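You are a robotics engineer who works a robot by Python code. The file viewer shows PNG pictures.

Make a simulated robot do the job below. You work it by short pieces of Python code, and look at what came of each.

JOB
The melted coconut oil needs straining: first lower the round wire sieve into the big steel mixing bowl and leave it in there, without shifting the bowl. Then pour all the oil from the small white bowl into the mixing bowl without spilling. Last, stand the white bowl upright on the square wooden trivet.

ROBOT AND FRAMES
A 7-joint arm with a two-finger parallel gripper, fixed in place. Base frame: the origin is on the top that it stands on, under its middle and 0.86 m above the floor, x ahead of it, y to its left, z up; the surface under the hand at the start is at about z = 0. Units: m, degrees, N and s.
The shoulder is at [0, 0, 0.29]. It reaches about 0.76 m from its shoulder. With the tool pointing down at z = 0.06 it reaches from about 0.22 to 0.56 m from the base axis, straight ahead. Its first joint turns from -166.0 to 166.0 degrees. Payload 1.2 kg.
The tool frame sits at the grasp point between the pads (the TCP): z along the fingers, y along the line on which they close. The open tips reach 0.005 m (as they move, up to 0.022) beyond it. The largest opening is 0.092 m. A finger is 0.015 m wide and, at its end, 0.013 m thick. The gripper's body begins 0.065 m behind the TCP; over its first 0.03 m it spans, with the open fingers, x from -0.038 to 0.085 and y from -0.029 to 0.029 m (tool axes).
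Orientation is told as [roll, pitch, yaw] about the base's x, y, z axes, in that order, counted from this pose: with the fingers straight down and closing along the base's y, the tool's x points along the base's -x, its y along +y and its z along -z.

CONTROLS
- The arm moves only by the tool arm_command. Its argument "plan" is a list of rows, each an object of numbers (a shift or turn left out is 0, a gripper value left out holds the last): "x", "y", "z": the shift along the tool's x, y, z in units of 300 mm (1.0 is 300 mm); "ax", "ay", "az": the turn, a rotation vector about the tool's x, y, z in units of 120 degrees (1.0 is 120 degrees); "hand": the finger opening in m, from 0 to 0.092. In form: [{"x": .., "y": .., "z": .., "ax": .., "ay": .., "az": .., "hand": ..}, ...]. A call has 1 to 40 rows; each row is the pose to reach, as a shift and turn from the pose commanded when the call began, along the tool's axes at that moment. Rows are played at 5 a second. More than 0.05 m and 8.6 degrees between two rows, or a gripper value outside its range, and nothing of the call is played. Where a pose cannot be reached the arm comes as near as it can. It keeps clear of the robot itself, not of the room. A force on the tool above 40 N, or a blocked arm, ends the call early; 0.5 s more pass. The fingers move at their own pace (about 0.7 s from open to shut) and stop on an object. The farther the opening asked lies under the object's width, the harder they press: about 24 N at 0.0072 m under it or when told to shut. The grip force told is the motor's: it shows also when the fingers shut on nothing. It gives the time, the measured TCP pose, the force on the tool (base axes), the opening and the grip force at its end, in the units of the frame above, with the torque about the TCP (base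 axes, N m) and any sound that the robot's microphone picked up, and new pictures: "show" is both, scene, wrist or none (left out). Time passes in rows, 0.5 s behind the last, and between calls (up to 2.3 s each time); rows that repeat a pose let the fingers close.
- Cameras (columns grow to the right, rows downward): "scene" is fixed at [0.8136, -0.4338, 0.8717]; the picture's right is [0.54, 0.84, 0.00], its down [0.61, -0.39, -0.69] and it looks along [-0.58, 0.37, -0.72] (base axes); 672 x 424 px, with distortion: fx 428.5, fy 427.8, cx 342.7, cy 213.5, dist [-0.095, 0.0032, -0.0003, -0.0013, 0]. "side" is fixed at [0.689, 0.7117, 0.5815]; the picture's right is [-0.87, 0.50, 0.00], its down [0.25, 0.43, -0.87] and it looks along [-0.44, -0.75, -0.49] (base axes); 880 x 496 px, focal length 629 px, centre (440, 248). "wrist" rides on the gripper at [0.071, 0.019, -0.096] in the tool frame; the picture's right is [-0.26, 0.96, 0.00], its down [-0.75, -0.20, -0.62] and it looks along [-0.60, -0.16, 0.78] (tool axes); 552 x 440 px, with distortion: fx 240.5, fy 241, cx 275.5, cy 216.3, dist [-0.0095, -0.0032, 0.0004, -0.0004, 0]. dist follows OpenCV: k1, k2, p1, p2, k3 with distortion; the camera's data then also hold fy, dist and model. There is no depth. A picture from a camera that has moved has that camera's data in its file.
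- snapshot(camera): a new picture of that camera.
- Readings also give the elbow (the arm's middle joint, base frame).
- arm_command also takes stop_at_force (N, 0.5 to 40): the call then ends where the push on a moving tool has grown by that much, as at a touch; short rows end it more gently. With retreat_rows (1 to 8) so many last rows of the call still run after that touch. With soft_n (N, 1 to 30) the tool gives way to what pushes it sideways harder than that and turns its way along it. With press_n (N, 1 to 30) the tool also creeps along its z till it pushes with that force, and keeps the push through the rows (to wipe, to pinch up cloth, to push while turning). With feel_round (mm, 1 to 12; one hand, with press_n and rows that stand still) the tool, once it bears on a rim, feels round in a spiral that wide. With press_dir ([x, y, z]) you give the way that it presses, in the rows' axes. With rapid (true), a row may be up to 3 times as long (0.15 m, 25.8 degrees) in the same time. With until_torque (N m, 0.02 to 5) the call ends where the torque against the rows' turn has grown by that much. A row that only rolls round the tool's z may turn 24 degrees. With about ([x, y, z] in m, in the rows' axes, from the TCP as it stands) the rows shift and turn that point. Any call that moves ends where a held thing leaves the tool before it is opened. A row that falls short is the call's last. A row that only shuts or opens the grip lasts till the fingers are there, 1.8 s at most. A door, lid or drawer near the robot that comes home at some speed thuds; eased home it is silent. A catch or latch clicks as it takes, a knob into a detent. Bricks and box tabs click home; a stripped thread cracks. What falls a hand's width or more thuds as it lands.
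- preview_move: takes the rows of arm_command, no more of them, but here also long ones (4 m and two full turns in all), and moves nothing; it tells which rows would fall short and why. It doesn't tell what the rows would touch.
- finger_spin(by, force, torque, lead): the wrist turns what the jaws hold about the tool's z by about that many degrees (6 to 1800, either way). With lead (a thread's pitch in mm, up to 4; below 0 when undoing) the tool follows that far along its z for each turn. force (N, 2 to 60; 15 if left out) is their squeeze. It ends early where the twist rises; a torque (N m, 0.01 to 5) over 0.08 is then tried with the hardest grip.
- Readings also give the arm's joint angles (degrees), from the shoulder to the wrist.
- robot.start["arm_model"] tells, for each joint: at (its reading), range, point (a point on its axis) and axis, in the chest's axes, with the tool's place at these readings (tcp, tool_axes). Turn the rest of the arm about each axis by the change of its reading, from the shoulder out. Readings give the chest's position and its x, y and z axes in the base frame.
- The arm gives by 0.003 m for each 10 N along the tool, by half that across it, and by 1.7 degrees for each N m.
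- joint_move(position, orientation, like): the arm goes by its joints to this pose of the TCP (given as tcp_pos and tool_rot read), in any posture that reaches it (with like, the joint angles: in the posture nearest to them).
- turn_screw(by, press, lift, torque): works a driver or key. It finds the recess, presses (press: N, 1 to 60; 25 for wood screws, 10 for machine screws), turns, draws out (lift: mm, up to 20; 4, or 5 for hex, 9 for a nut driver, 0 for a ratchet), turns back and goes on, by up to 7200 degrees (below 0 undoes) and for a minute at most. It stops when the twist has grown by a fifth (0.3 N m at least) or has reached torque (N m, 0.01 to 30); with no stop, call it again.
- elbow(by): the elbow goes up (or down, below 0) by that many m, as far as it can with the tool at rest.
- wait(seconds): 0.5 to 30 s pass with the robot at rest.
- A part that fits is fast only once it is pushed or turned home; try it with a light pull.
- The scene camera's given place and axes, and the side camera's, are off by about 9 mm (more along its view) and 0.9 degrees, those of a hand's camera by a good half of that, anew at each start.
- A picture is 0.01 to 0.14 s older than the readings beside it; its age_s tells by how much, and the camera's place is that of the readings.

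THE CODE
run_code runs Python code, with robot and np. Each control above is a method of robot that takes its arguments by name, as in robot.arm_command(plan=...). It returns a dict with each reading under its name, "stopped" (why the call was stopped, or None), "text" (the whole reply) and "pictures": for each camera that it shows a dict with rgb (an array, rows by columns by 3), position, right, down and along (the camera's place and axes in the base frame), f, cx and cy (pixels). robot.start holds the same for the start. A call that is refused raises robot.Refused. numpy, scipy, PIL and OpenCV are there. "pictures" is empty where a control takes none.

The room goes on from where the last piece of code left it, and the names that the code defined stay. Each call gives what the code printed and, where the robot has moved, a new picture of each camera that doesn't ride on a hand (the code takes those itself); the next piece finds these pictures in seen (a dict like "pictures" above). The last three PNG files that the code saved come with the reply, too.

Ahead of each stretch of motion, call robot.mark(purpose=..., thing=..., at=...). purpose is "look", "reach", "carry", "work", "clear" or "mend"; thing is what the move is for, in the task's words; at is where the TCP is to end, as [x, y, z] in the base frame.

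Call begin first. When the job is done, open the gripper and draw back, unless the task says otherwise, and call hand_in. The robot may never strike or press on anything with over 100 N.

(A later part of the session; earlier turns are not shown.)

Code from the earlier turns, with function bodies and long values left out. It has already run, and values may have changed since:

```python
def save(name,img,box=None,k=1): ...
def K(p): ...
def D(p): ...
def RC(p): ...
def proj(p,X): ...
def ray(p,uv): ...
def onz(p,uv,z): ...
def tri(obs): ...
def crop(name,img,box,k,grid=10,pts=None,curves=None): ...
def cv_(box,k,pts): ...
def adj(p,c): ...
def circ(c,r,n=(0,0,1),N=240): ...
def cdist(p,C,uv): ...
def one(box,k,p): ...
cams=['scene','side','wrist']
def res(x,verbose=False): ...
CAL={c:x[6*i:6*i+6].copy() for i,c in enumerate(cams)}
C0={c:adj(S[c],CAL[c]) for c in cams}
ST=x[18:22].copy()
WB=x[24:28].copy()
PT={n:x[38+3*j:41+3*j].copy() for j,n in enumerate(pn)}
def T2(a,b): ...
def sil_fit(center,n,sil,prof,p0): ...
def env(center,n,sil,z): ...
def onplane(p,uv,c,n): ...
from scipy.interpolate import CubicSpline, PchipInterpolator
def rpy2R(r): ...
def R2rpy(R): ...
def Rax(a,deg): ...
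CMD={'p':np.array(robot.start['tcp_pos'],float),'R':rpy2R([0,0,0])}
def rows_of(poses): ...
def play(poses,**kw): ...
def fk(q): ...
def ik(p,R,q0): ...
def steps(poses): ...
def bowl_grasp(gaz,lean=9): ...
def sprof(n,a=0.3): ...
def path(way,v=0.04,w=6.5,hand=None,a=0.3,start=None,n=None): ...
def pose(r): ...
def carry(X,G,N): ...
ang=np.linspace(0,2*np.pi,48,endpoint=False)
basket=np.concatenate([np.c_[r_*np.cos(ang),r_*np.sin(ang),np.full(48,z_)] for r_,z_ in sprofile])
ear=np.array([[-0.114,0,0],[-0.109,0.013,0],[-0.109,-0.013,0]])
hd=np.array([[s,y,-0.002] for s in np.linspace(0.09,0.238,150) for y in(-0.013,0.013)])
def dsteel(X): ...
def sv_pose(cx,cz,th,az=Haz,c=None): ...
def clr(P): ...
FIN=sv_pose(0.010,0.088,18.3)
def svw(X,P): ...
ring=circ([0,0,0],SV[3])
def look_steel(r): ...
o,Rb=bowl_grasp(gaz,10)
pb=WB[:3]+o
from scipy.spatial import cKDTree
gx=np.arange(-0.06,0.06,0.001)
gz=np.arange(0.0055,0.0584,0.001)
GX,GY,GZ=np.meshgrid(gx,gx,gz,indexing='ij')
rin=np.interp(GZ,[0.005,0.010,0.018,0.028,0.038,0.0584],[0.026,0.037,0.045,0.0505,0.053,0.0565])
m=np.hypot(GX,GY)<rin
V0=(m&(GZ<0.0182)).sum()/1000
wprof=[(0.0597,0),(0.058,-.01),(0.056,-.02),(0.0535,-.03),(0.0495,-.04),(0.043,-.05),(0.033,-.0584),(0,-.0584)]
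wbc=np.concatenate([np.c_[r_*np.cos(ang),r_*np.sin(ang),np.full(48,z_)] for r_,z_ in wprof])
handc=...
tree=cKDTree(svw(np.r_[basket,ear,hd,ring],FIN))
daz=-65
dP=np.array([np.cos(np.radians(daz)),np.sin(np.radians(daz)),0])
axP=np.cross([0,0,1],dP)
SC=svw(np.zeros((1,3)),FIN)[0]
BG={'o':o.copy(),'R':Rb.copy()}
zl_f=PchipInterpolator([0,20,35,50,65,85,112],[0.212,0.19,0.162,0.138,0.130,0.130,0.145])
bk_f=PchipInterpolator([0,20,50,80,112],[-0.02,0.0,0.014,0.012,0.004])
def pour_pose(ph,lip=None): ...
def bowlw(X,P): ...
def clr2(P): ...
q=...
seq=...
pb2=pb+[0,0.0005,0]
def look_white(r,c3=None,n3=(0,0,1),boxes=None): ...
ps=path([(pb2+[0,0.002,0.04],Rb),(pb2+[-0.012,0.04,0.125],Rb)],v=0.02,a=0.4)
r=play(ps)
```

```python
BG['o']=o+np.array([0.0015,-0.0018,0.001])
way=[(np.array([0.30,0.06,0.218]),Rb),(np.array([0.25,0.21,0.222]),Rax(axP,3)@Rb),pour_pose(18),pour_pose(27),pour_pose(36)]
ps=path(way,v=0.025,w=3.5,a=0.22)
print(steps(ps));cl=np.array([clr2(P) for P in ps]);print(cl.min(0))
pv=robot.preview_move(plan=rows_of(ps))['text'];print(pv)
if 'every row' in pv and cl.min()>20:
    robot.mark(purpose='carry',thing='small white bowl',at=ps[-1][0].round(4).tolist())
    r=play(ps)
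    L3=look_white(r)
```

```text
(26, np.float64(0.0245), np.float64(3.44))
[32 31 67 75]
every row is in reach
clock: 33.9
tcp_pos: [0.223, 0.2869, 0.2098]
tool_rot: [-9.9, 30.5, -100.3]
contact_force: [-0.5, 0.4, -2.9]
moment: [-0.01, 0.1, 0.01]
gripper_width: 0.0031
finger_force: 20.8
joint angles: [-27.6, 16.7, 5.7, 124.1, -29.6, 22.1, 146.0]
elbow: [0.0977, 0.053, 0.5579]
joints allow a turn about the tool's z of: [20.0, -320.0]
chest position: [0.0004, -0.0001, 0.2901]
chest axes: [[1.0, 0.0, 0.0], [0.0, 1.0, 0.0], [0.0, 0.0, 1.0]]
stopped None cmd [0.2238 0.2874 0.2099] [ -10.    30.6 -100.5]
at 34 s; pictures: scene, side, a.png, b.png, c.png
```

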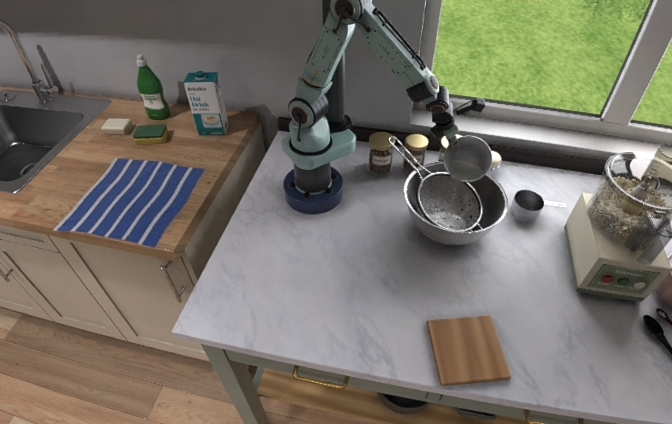

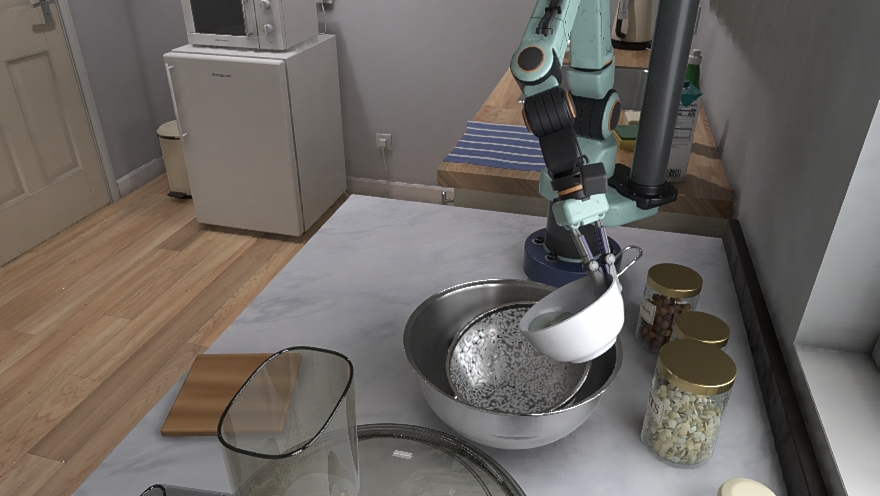

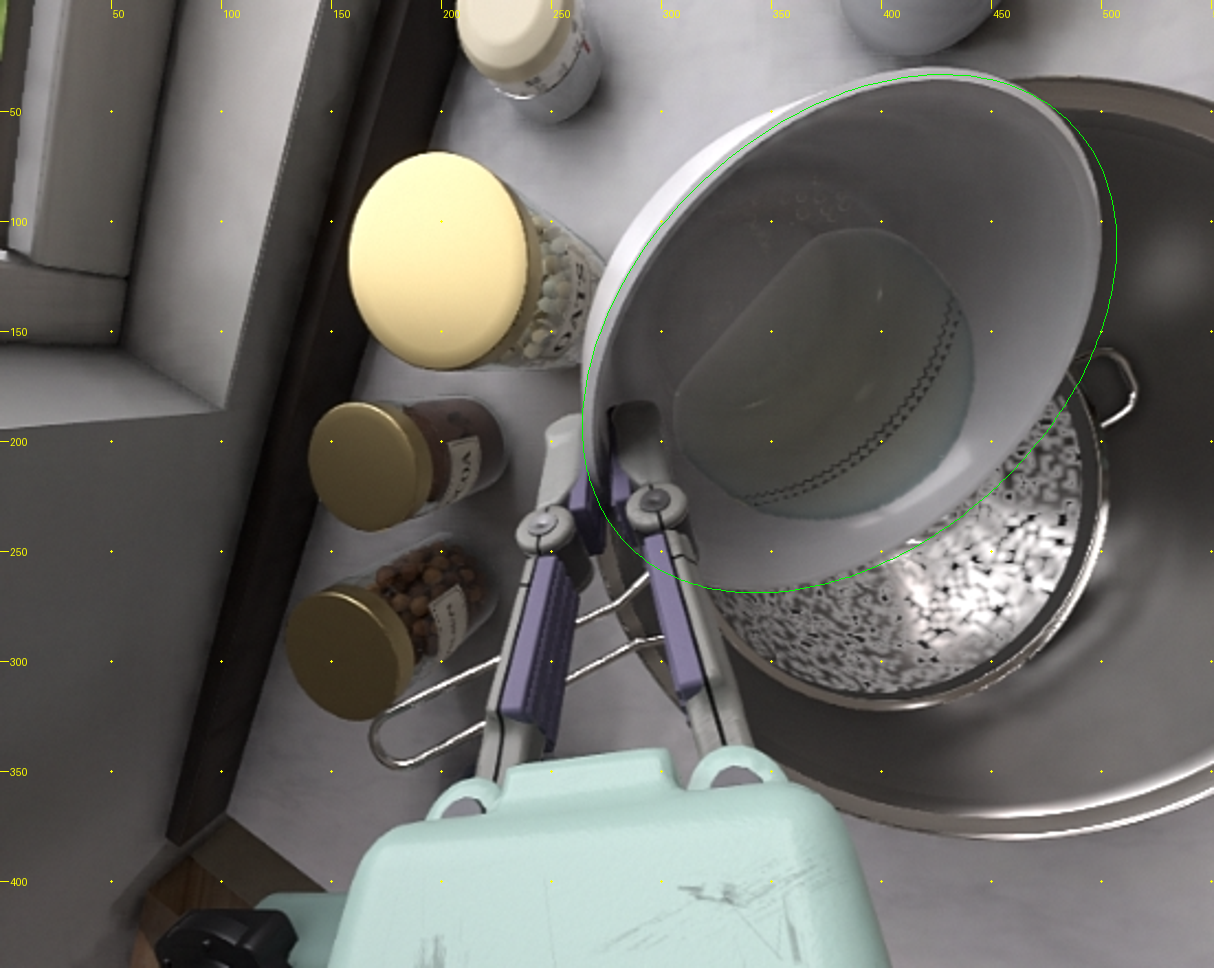

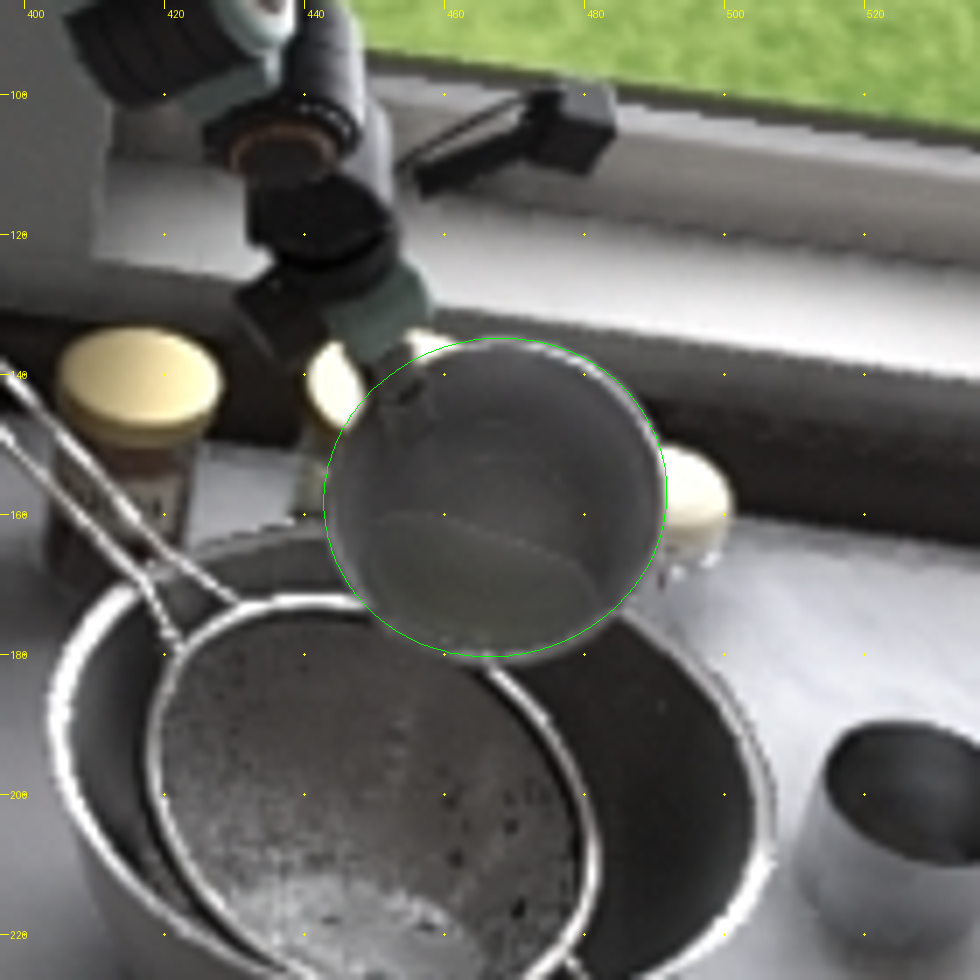

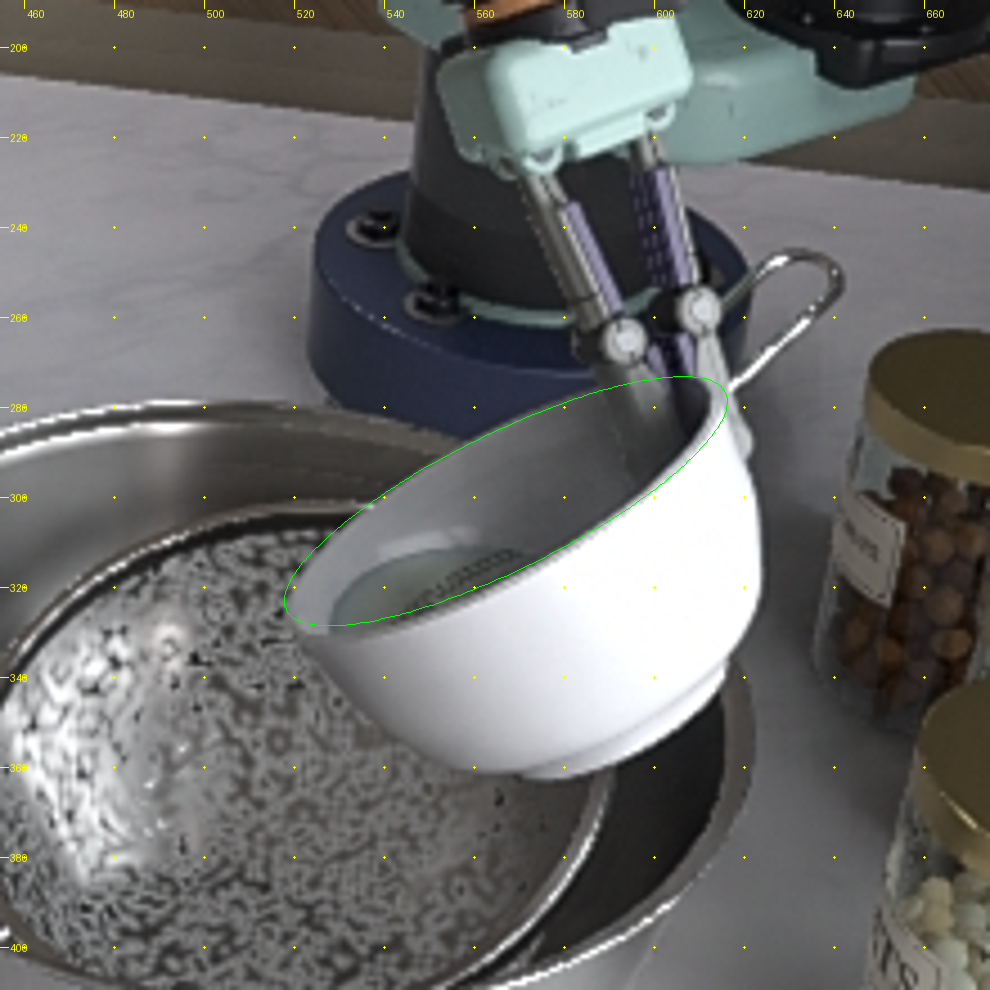

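```python
phs=36+(80-36)*sprof(38,0.12)
ps=[pour_pose(p) for p in phs]
print(steps(ps),np.array([clr2(P) for P in ps]).min(0))
pv=robot.preview_move(plan=rows_of([pour_pose(p) for p in np.linspace(38,112,38)]))['text'];print(pv)
if 'every row' in pv:
    robot.mark(purpose='work',thing='oil from the small white bowl',at=pour_pose(108)[0].round(4).tolist())
    r=play(ps)
    L4=look_white(r)
```

```text
(38, np.float64(0.0021), np.float64(1.31)) [26 23 64 68]
every row is in reach
clock: 42.1
tcp_pos: [0.2456, 0.24, 0.214]
tool_rot: [-60.2, 58.4, -137.9]
contact_force: [0.3, 0.0, -2.0]
moment: [-0.09, 0.07, 0.02]
gripper_width: 0.0031
finger_force: 21.4
joint angles: [6.5, 43.6, 9.9, 125.0, -70.9, 18.9, 125.5]
elbow: [0.2207, -0.0187, 0.4784]
joints allow a turn about the tool's z of: [40.0, -300.0]
chest position: [0.0004, -0.0001, 0.2901]
chest axes: [[1.0, 0.0, 0.0], [0.0, 1.0, 0.0], [0.0, 0.0, 1.0]]
stopped None cmd [0.2458 0.2401 0.2144] [ -60.6   58.5 -138.3]
at 45 s; pictures: scene, side, a.png, b.png, c.png
```

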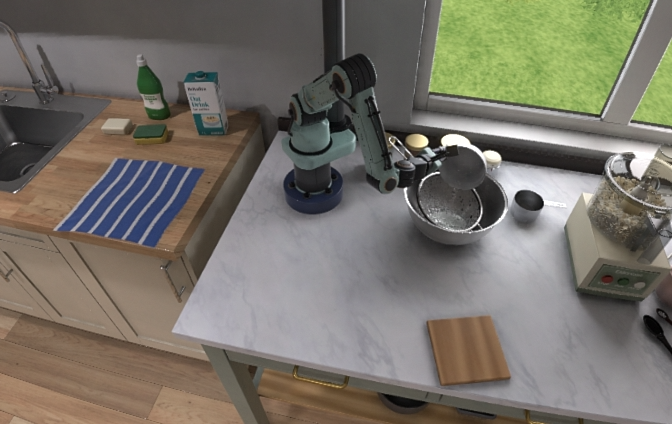

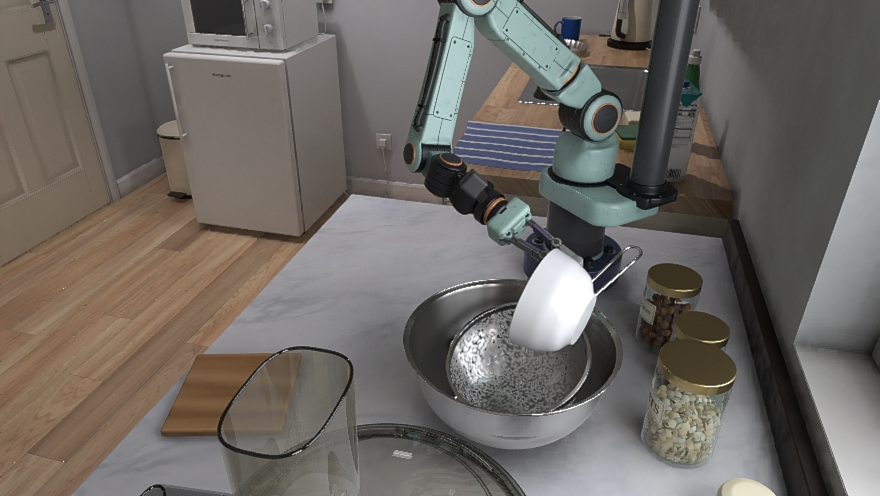

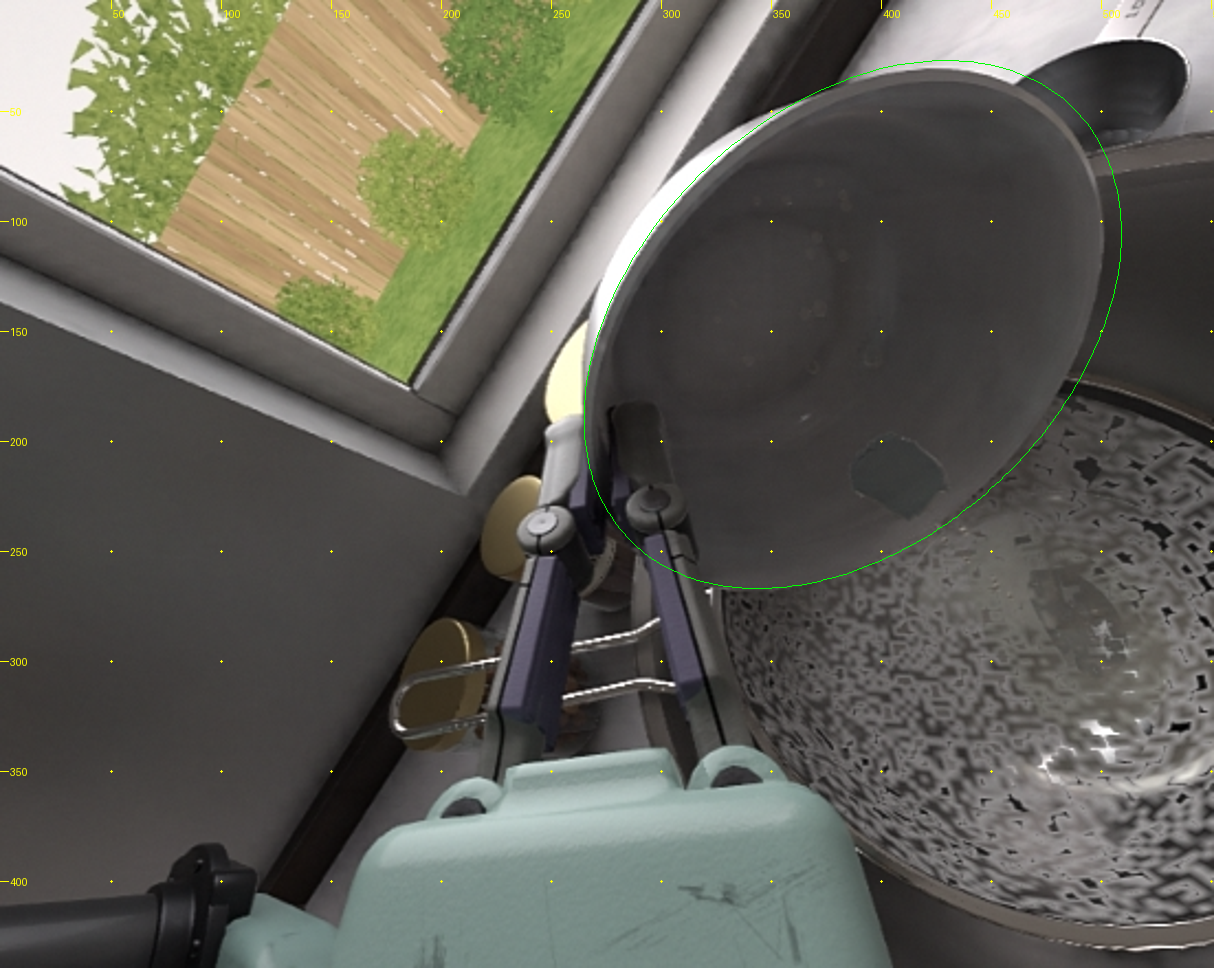

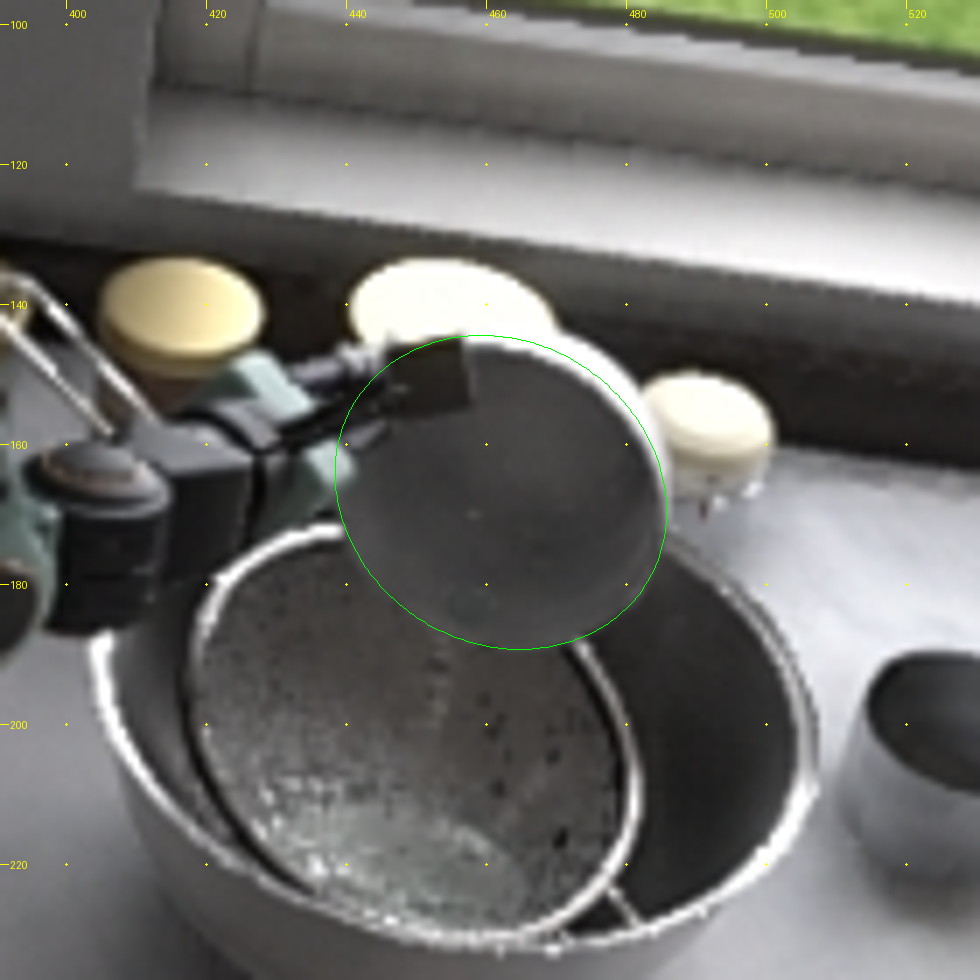

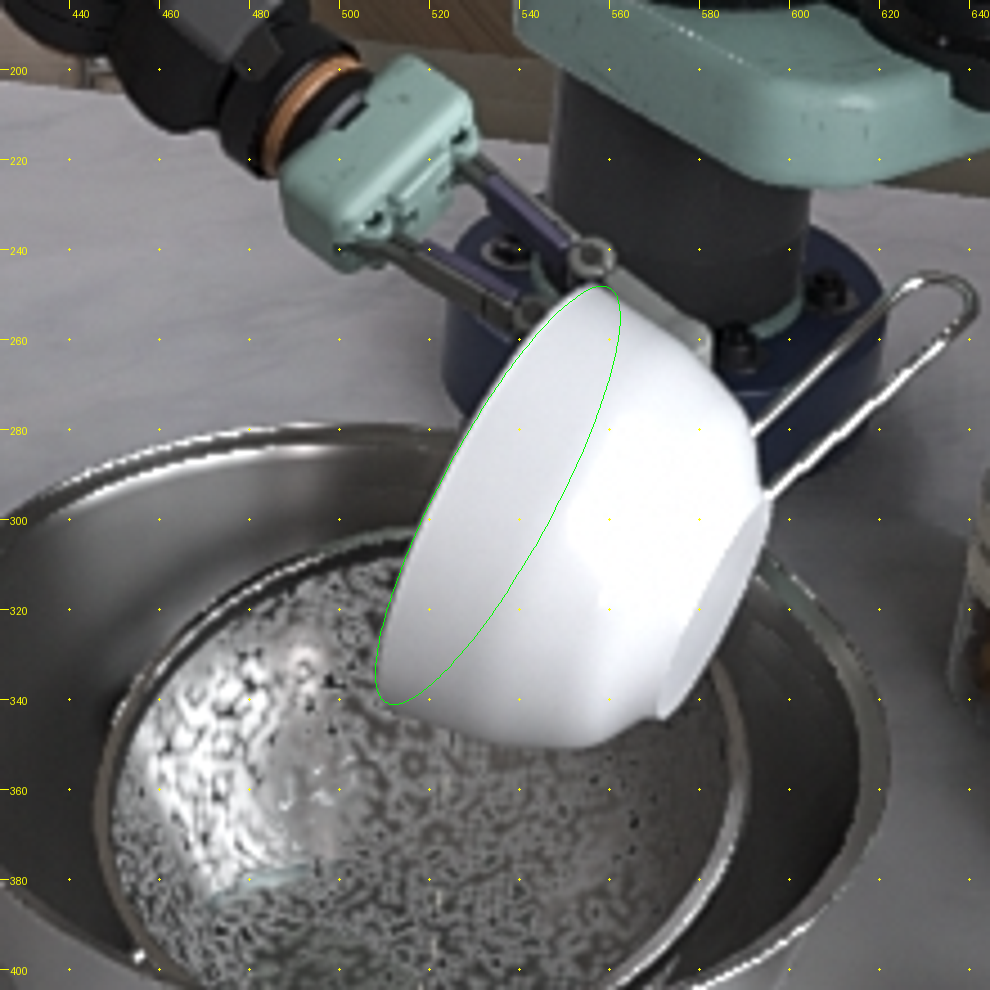

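```python
phs=80+(106-80)*sprof(14,0.25)
ps=[pour_pose(p) for p in phs]
print(steps(ps),np.array([clr2(P) for P in ps]).min(0))
pv=robot.preview_move(plan=rows_of(ps))['text'];print(pv)
if 'every row' in pv:
    robot.mark(purpose='work',thing='oil from the small white bowl',at=ps[-1][0].round(4).tolist())
    r=play(ps)
    r=robot.wait(seconds=2.0);print(r['text'])
    L5=look_white(r)
```

```text
(14, np.float64(0.0045), np.float64(2.45)) [50 42 28 61]
every row is in reach
clock: 48.0
tcp_pos: [0.2645, 0.2002, 0.2212]
tool_rot: [-109.8, 56.4, 179.5]
contact_force: [0.0, 0.5, -1.2]
moment: [-0.1, 0.06, 0.02]
gripper_width: 0.0031
finger_force: 21.5
joint angles: [32.4, 71.0, 33.6, 116.4, -69.1, 34.2, 125.3]
elbow: [0.2492, -0.1376, 0.3627]
joints allow a turn about the tool's z of: [50.0, -300.0]
chest position: [0.0004, -0.0001, 0.2901]
chest axes: [[1.0, 0.0, 0.0], [0.0, 1.0, 0.0], [0.0, 0.0, 1.0]]
stopped None cmd [0.2647 0.1997 0.2228] [-109.8   56.4  179.5]
clock: 50.2
tcp_pos: [0.2644, 0.2001, 0.2209]
tool_rot: [-109.9, 56.4, 179.3]
contact_force: [-0.8, -0.8, -1.9]
mean force: [-0.12, 0.01, -1.95]
moment: [-0.1, 0.06, 0.02]
gripper_width: 0.0031
finger_force: 21.3
joint angles: [32.3, 71.2, 33.6, 116.3, -69.2, 34.2, 125.3]
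elbow: [0.2468, -0.1371, 0.3619]
chest position: [0.0004, -0.0001, 0.2901]
chest axes: [[1.0, 0.0, 0.0], [0.0, 1.0, 0.0], [0.0, 0.0, 1.0]]
at 50 s; pictures: scene, side, a.png, b.png, c.png
```

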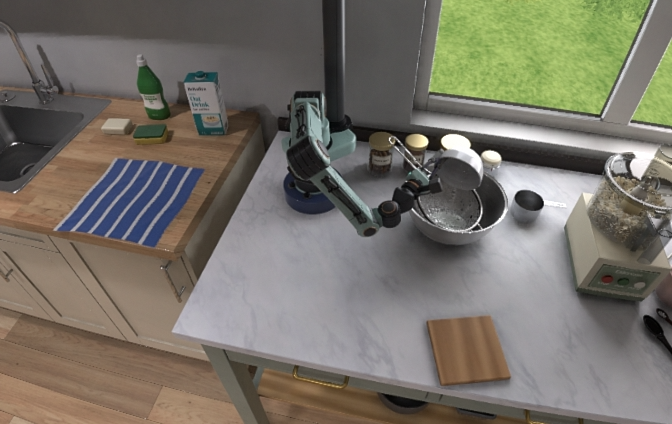

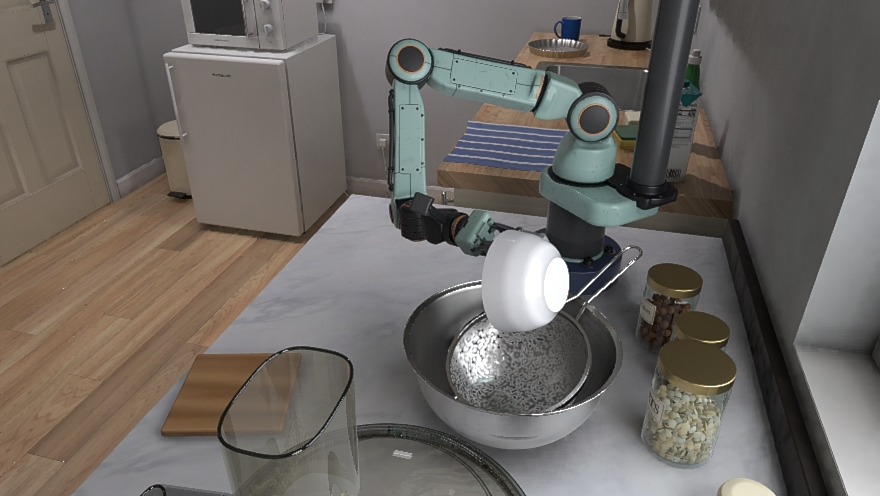

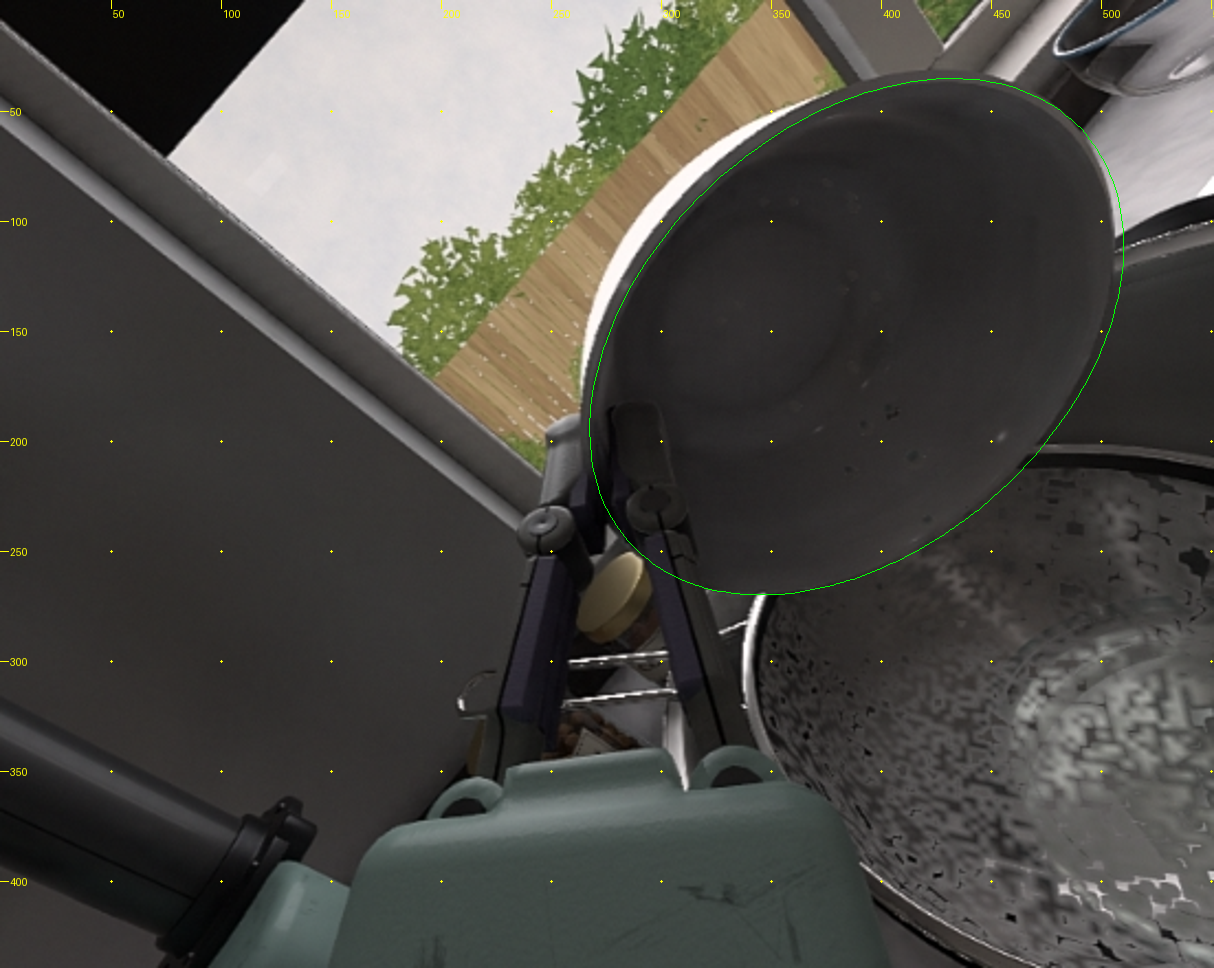

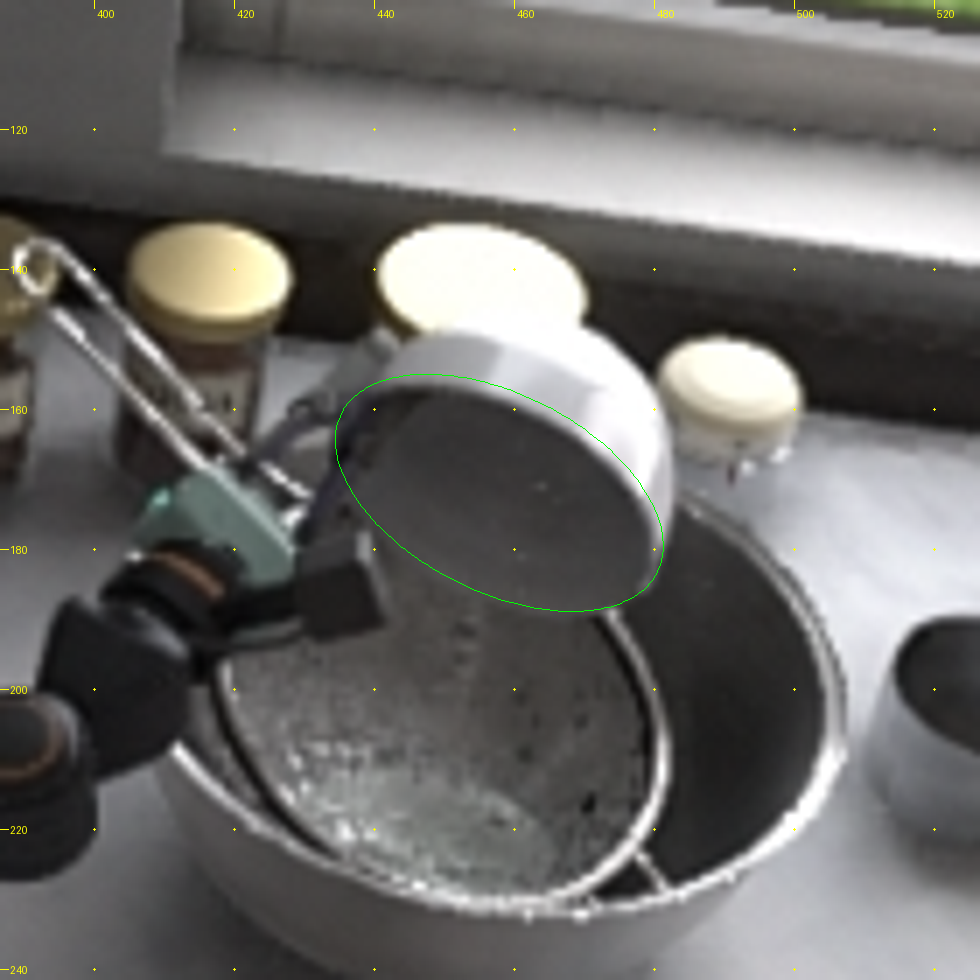

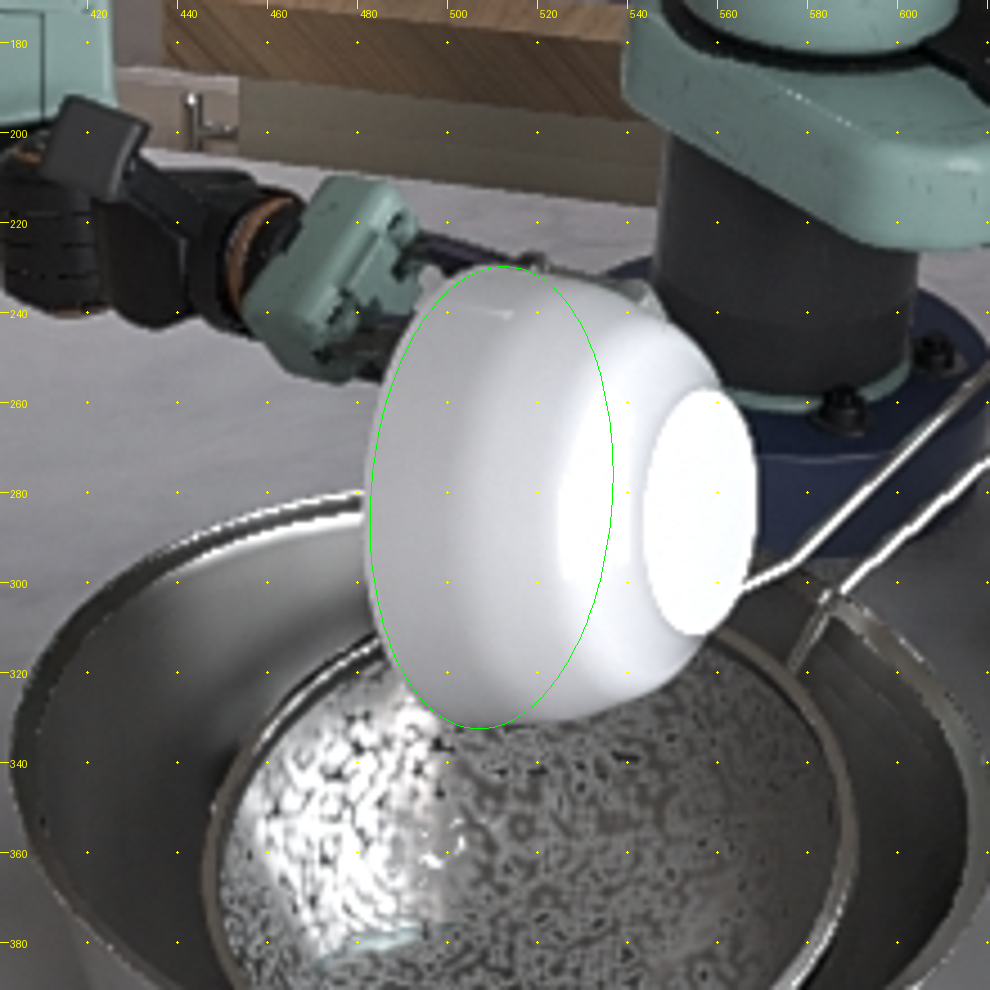

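```python
TC=np.mean([PT[k] for k in('tA','tB','tC','tD')],0);print(TC)
pt=TC+[0,0,0.0584]+BG['o']
lip0=np.r_[SC[:2]+[0.003,0],0]
way=[pour_pose(80,lip0+[0,0,0.152]),pour_pose(52,lip0+dP*0.015+[0,0,0.175]),(np.array([0.36,0.15,0.222]),Rax(axP,15)@Rb),(pt+[-0.03,0.015,0.105],Rb),(pt+[0,0,0.014],Rb)]
ps=path(way,v=0.032,w=6.5,a=0.17)
cl=np.array([clr2(P) for P in ps]);print(steps(ps),cl.min(0))
pv=robot.preview_move(plan=rows_of(ps+[(pt-[0,0,0.008],Rb)]))['text'];print(pv)
if 'every row' in pv and cl.min()>20:
    robot.mark(purpose='carry',thing='small white bowl',at=pt.round(4).tolist())
    r=play(ps)
    L6=look_white(r)
```

```text
[0.6005 0.0294 0.0083]
(29, np.float64(0.0315), np.float64(6.39)) [30 61 29 62]
every row is in reach
clock: 56.4
tcp_pos: [0.5436, 0.0336, 0.0785]
tool_rot: [10.0, 0.1, -94.9]
contact_force: [0.5, -0.4, -2.5]
moment: [0.03, 0.13, -0.02]
gripper_width: 0.0031
finger_force: 21.4
joint angles: [-1.8, 62.6, 7.1, 61.4, 11.2, 45.7, 90.6]
elbow: [0.2706, 0.0125, 0.3938]
joints allow a turn about the tool's z of: [140.0, -340.0]
chest position: [0.0004, -0.0001, 0.2901]
chest axes: [[1.0, 0.0, 0.0], [0.0, 1.0, 0.0], [0.0, 0.0, 1.0]]
stopped None cmd [0.5447 0.0326 0.0797] [ 10.   0. -95.]
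at 56 s; pictures: scene, side, a.png, b.png, c.png
```

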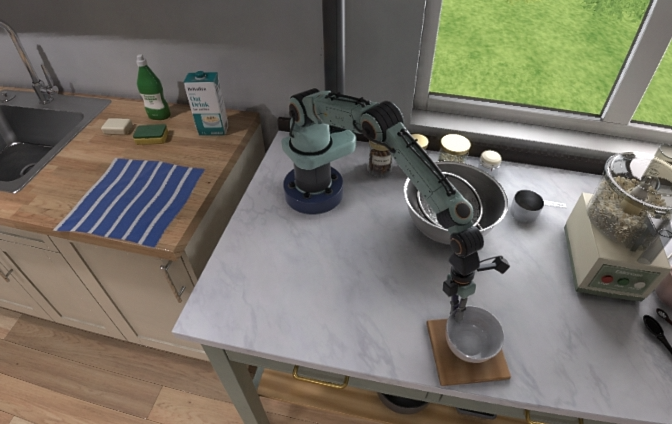

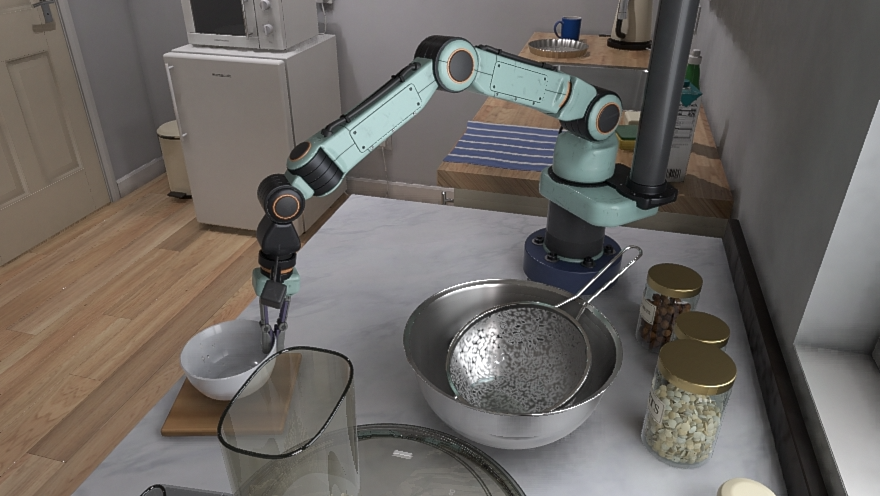

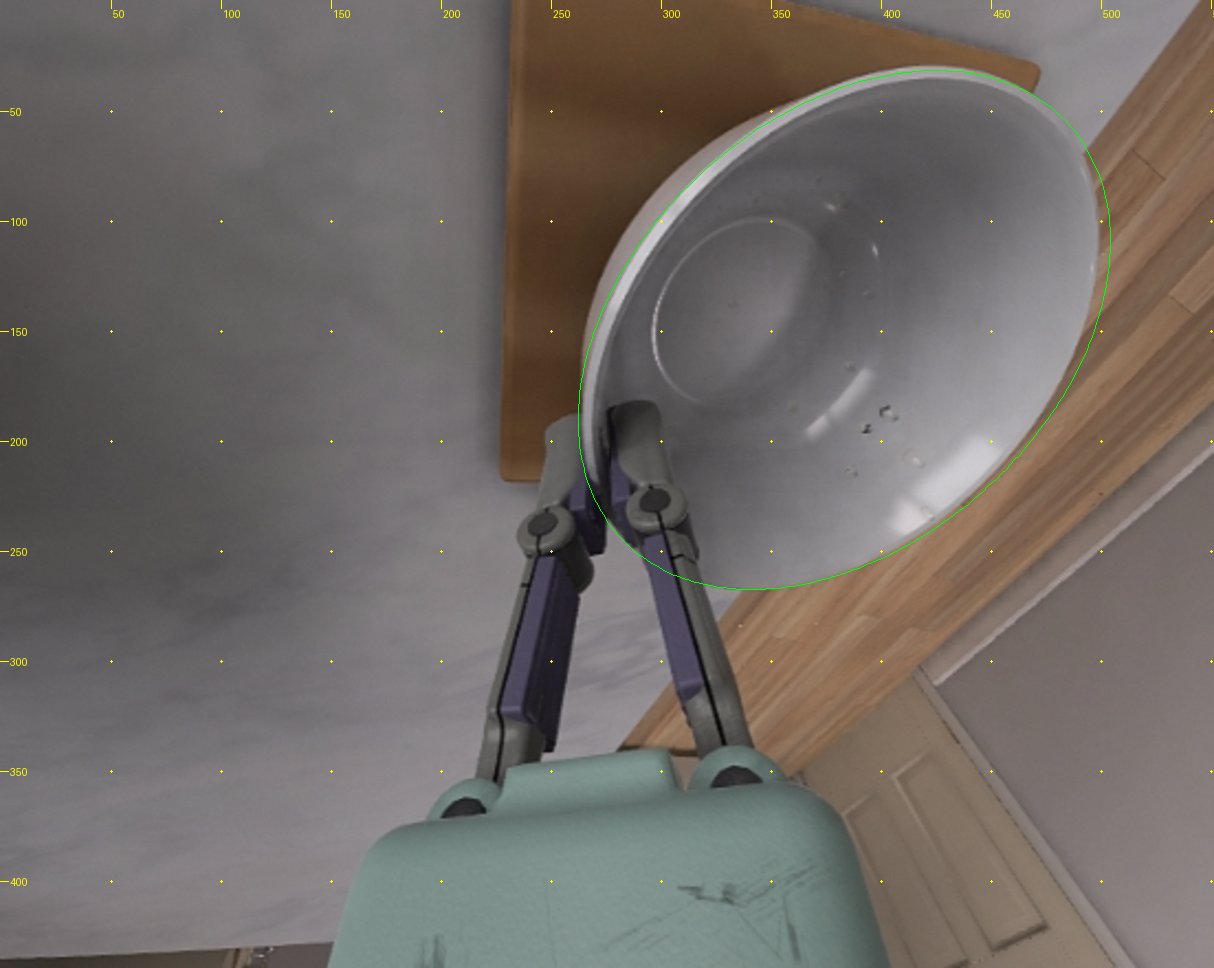

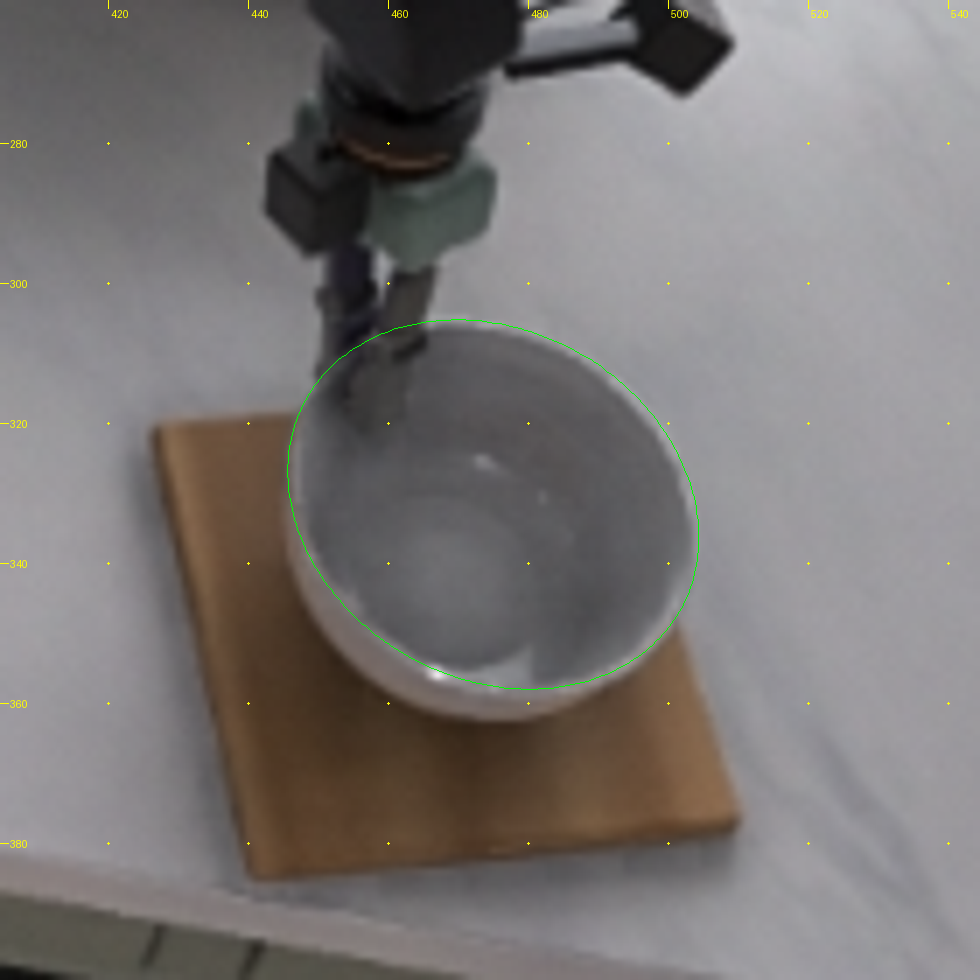

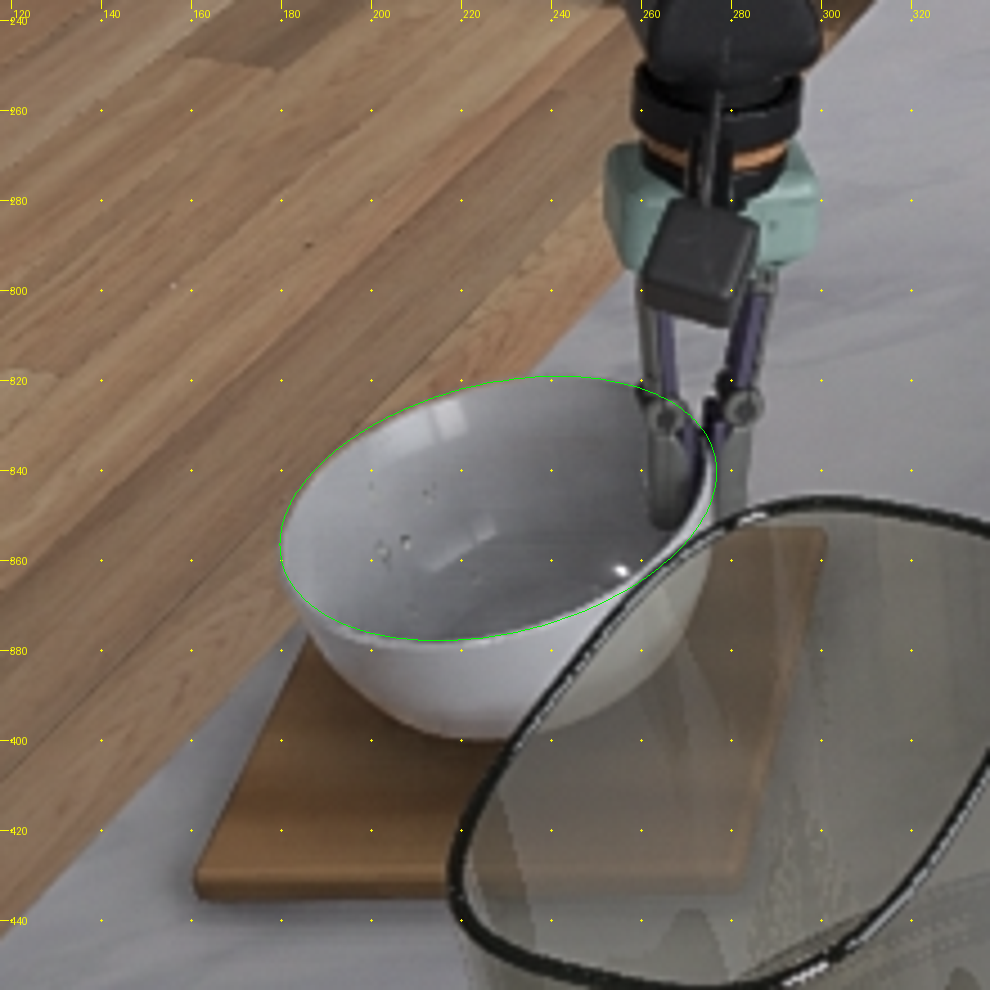

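```python
dz=np.cumsum([.003,.003,.002,.002,.002,.002,.002,.002,.002])
pc=CMD['p'].copy()
r=play([(pc-[0,0,d],Rb) for d in dz],stop_at_force=2.5)
```

```text
clock: 58.3
tcp_pos: [0.5445, 0.033, 0.0693]
tool_rot: [10.1, 0.1, -94.9]
contact_force: [0.8, 0.1, -1.3]
moment: [0.01, 0.04, -0.03]
gripper_width: 0.0031
finger_force: 21.7
joint angles: [-1.6, 64.0, 7.1, 60.7, 11.1, 44.8, 90.5]
elbow: [0.2753, 0.012, 0.3898]
joints allow a turn about the tool's z of: [140.0, -340.0]
chest position: [0.0004, -0.0001, 0.2901]
chest axes: [[1.0, 0.0, 0.0], [0.0, 1.0, 0.0], [0.0, 0.0, 1.0]]
stopped in row 7: the force on the tool changed by as much as was asked; the commanded pose now lies on the row's line, as far along as the tool got
stopped stopped in row 7: the force on the tool changed by as much as was asked; the commanded pose now lies on the row's line, as far along as the tool got cmd [0.5445 0.033  0.0693] [ 10.1   0.1 -94.9]
at 58 s; pictures: scene, side
```

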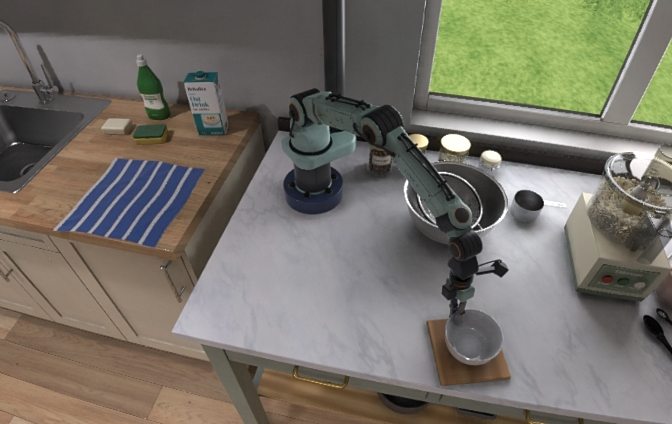

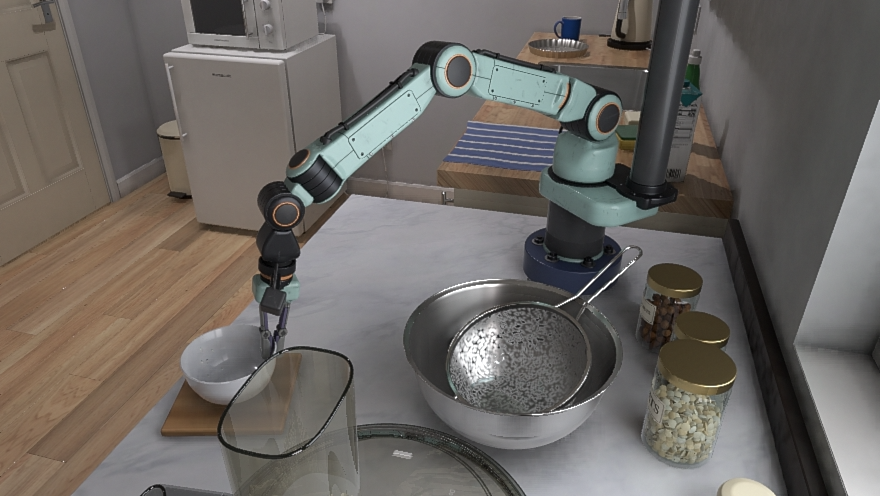

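```python
p0,Rr=CMD['p'].copy(),CMD['R'].copy()
end=p0+[-0.07,-0.015,0.16]
robot.mark(purpose='clear',thing='small white bowl',at=end.round(4).tolist())
ps=[(p0,Rr,0.016),(p0,Rr,0.036)]+path([(p0-Rr[:,2]*0.055,Rr),(end,Rr)],v=0.03,a=0.35,hand=lambda t:0.092 if t>0.4 else 0.036)
r=play(ps)
F={c:robot.snapshot(camera=c)['pictures'][c] for c in cams}
cur=lambda c:[proj(c,circ(ST[:3],ST[3])),proj(c,svw(ring,FIN)),proj(c,circ([TC[0],TC[1],0.0695],WB[3])),proj(c,[PT[k] for k in('tA','tB','tC','tD','tA')])]
crop('a.png',F['scene']['rgb'],(330,110,590,400),4,grid=0,curves=cur(C0['scene']))
crop('b.png',F['side']['rgb'],(140,220,760,496),2.5,grid=0,curves=cur(C0['side']))
crop('c.png',F['wrist']['rgb'],(0,0,552,440),2,grid=0)
```

```text
clock: 61.8
tcp_pos: [0.4749, 0.0177, 0.2285]
tool_rot: [9.9, 0.0, -94.9]
contact_force: [0.2, 0.0, -0.9]
moment: [0.03, 0.02, 0.0]
gripper_width: 0.0917
finger_force: 0.1
joint angles: [2.3, 34.2, 9.9, 82.1, 12.5, 53.7, 89.6]
elbow: [0.1864, -0.001, 0.513]
joints allow a turn about the tool's z of: [120.0, -310.0]
chest position: [0.0004, -0.0001, 0.2901]
chest axes: [[1.0, 0.0, 0.0], [0.0, 1.0, 0.0], [0.0, 0.0, 1.0]]
stopped None cmd [0.4745 0.018  0.2293] [ 10.1   0.1 -94.9]
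at 62 s; pictures: scene, side, a.png, b.png, c.png
```

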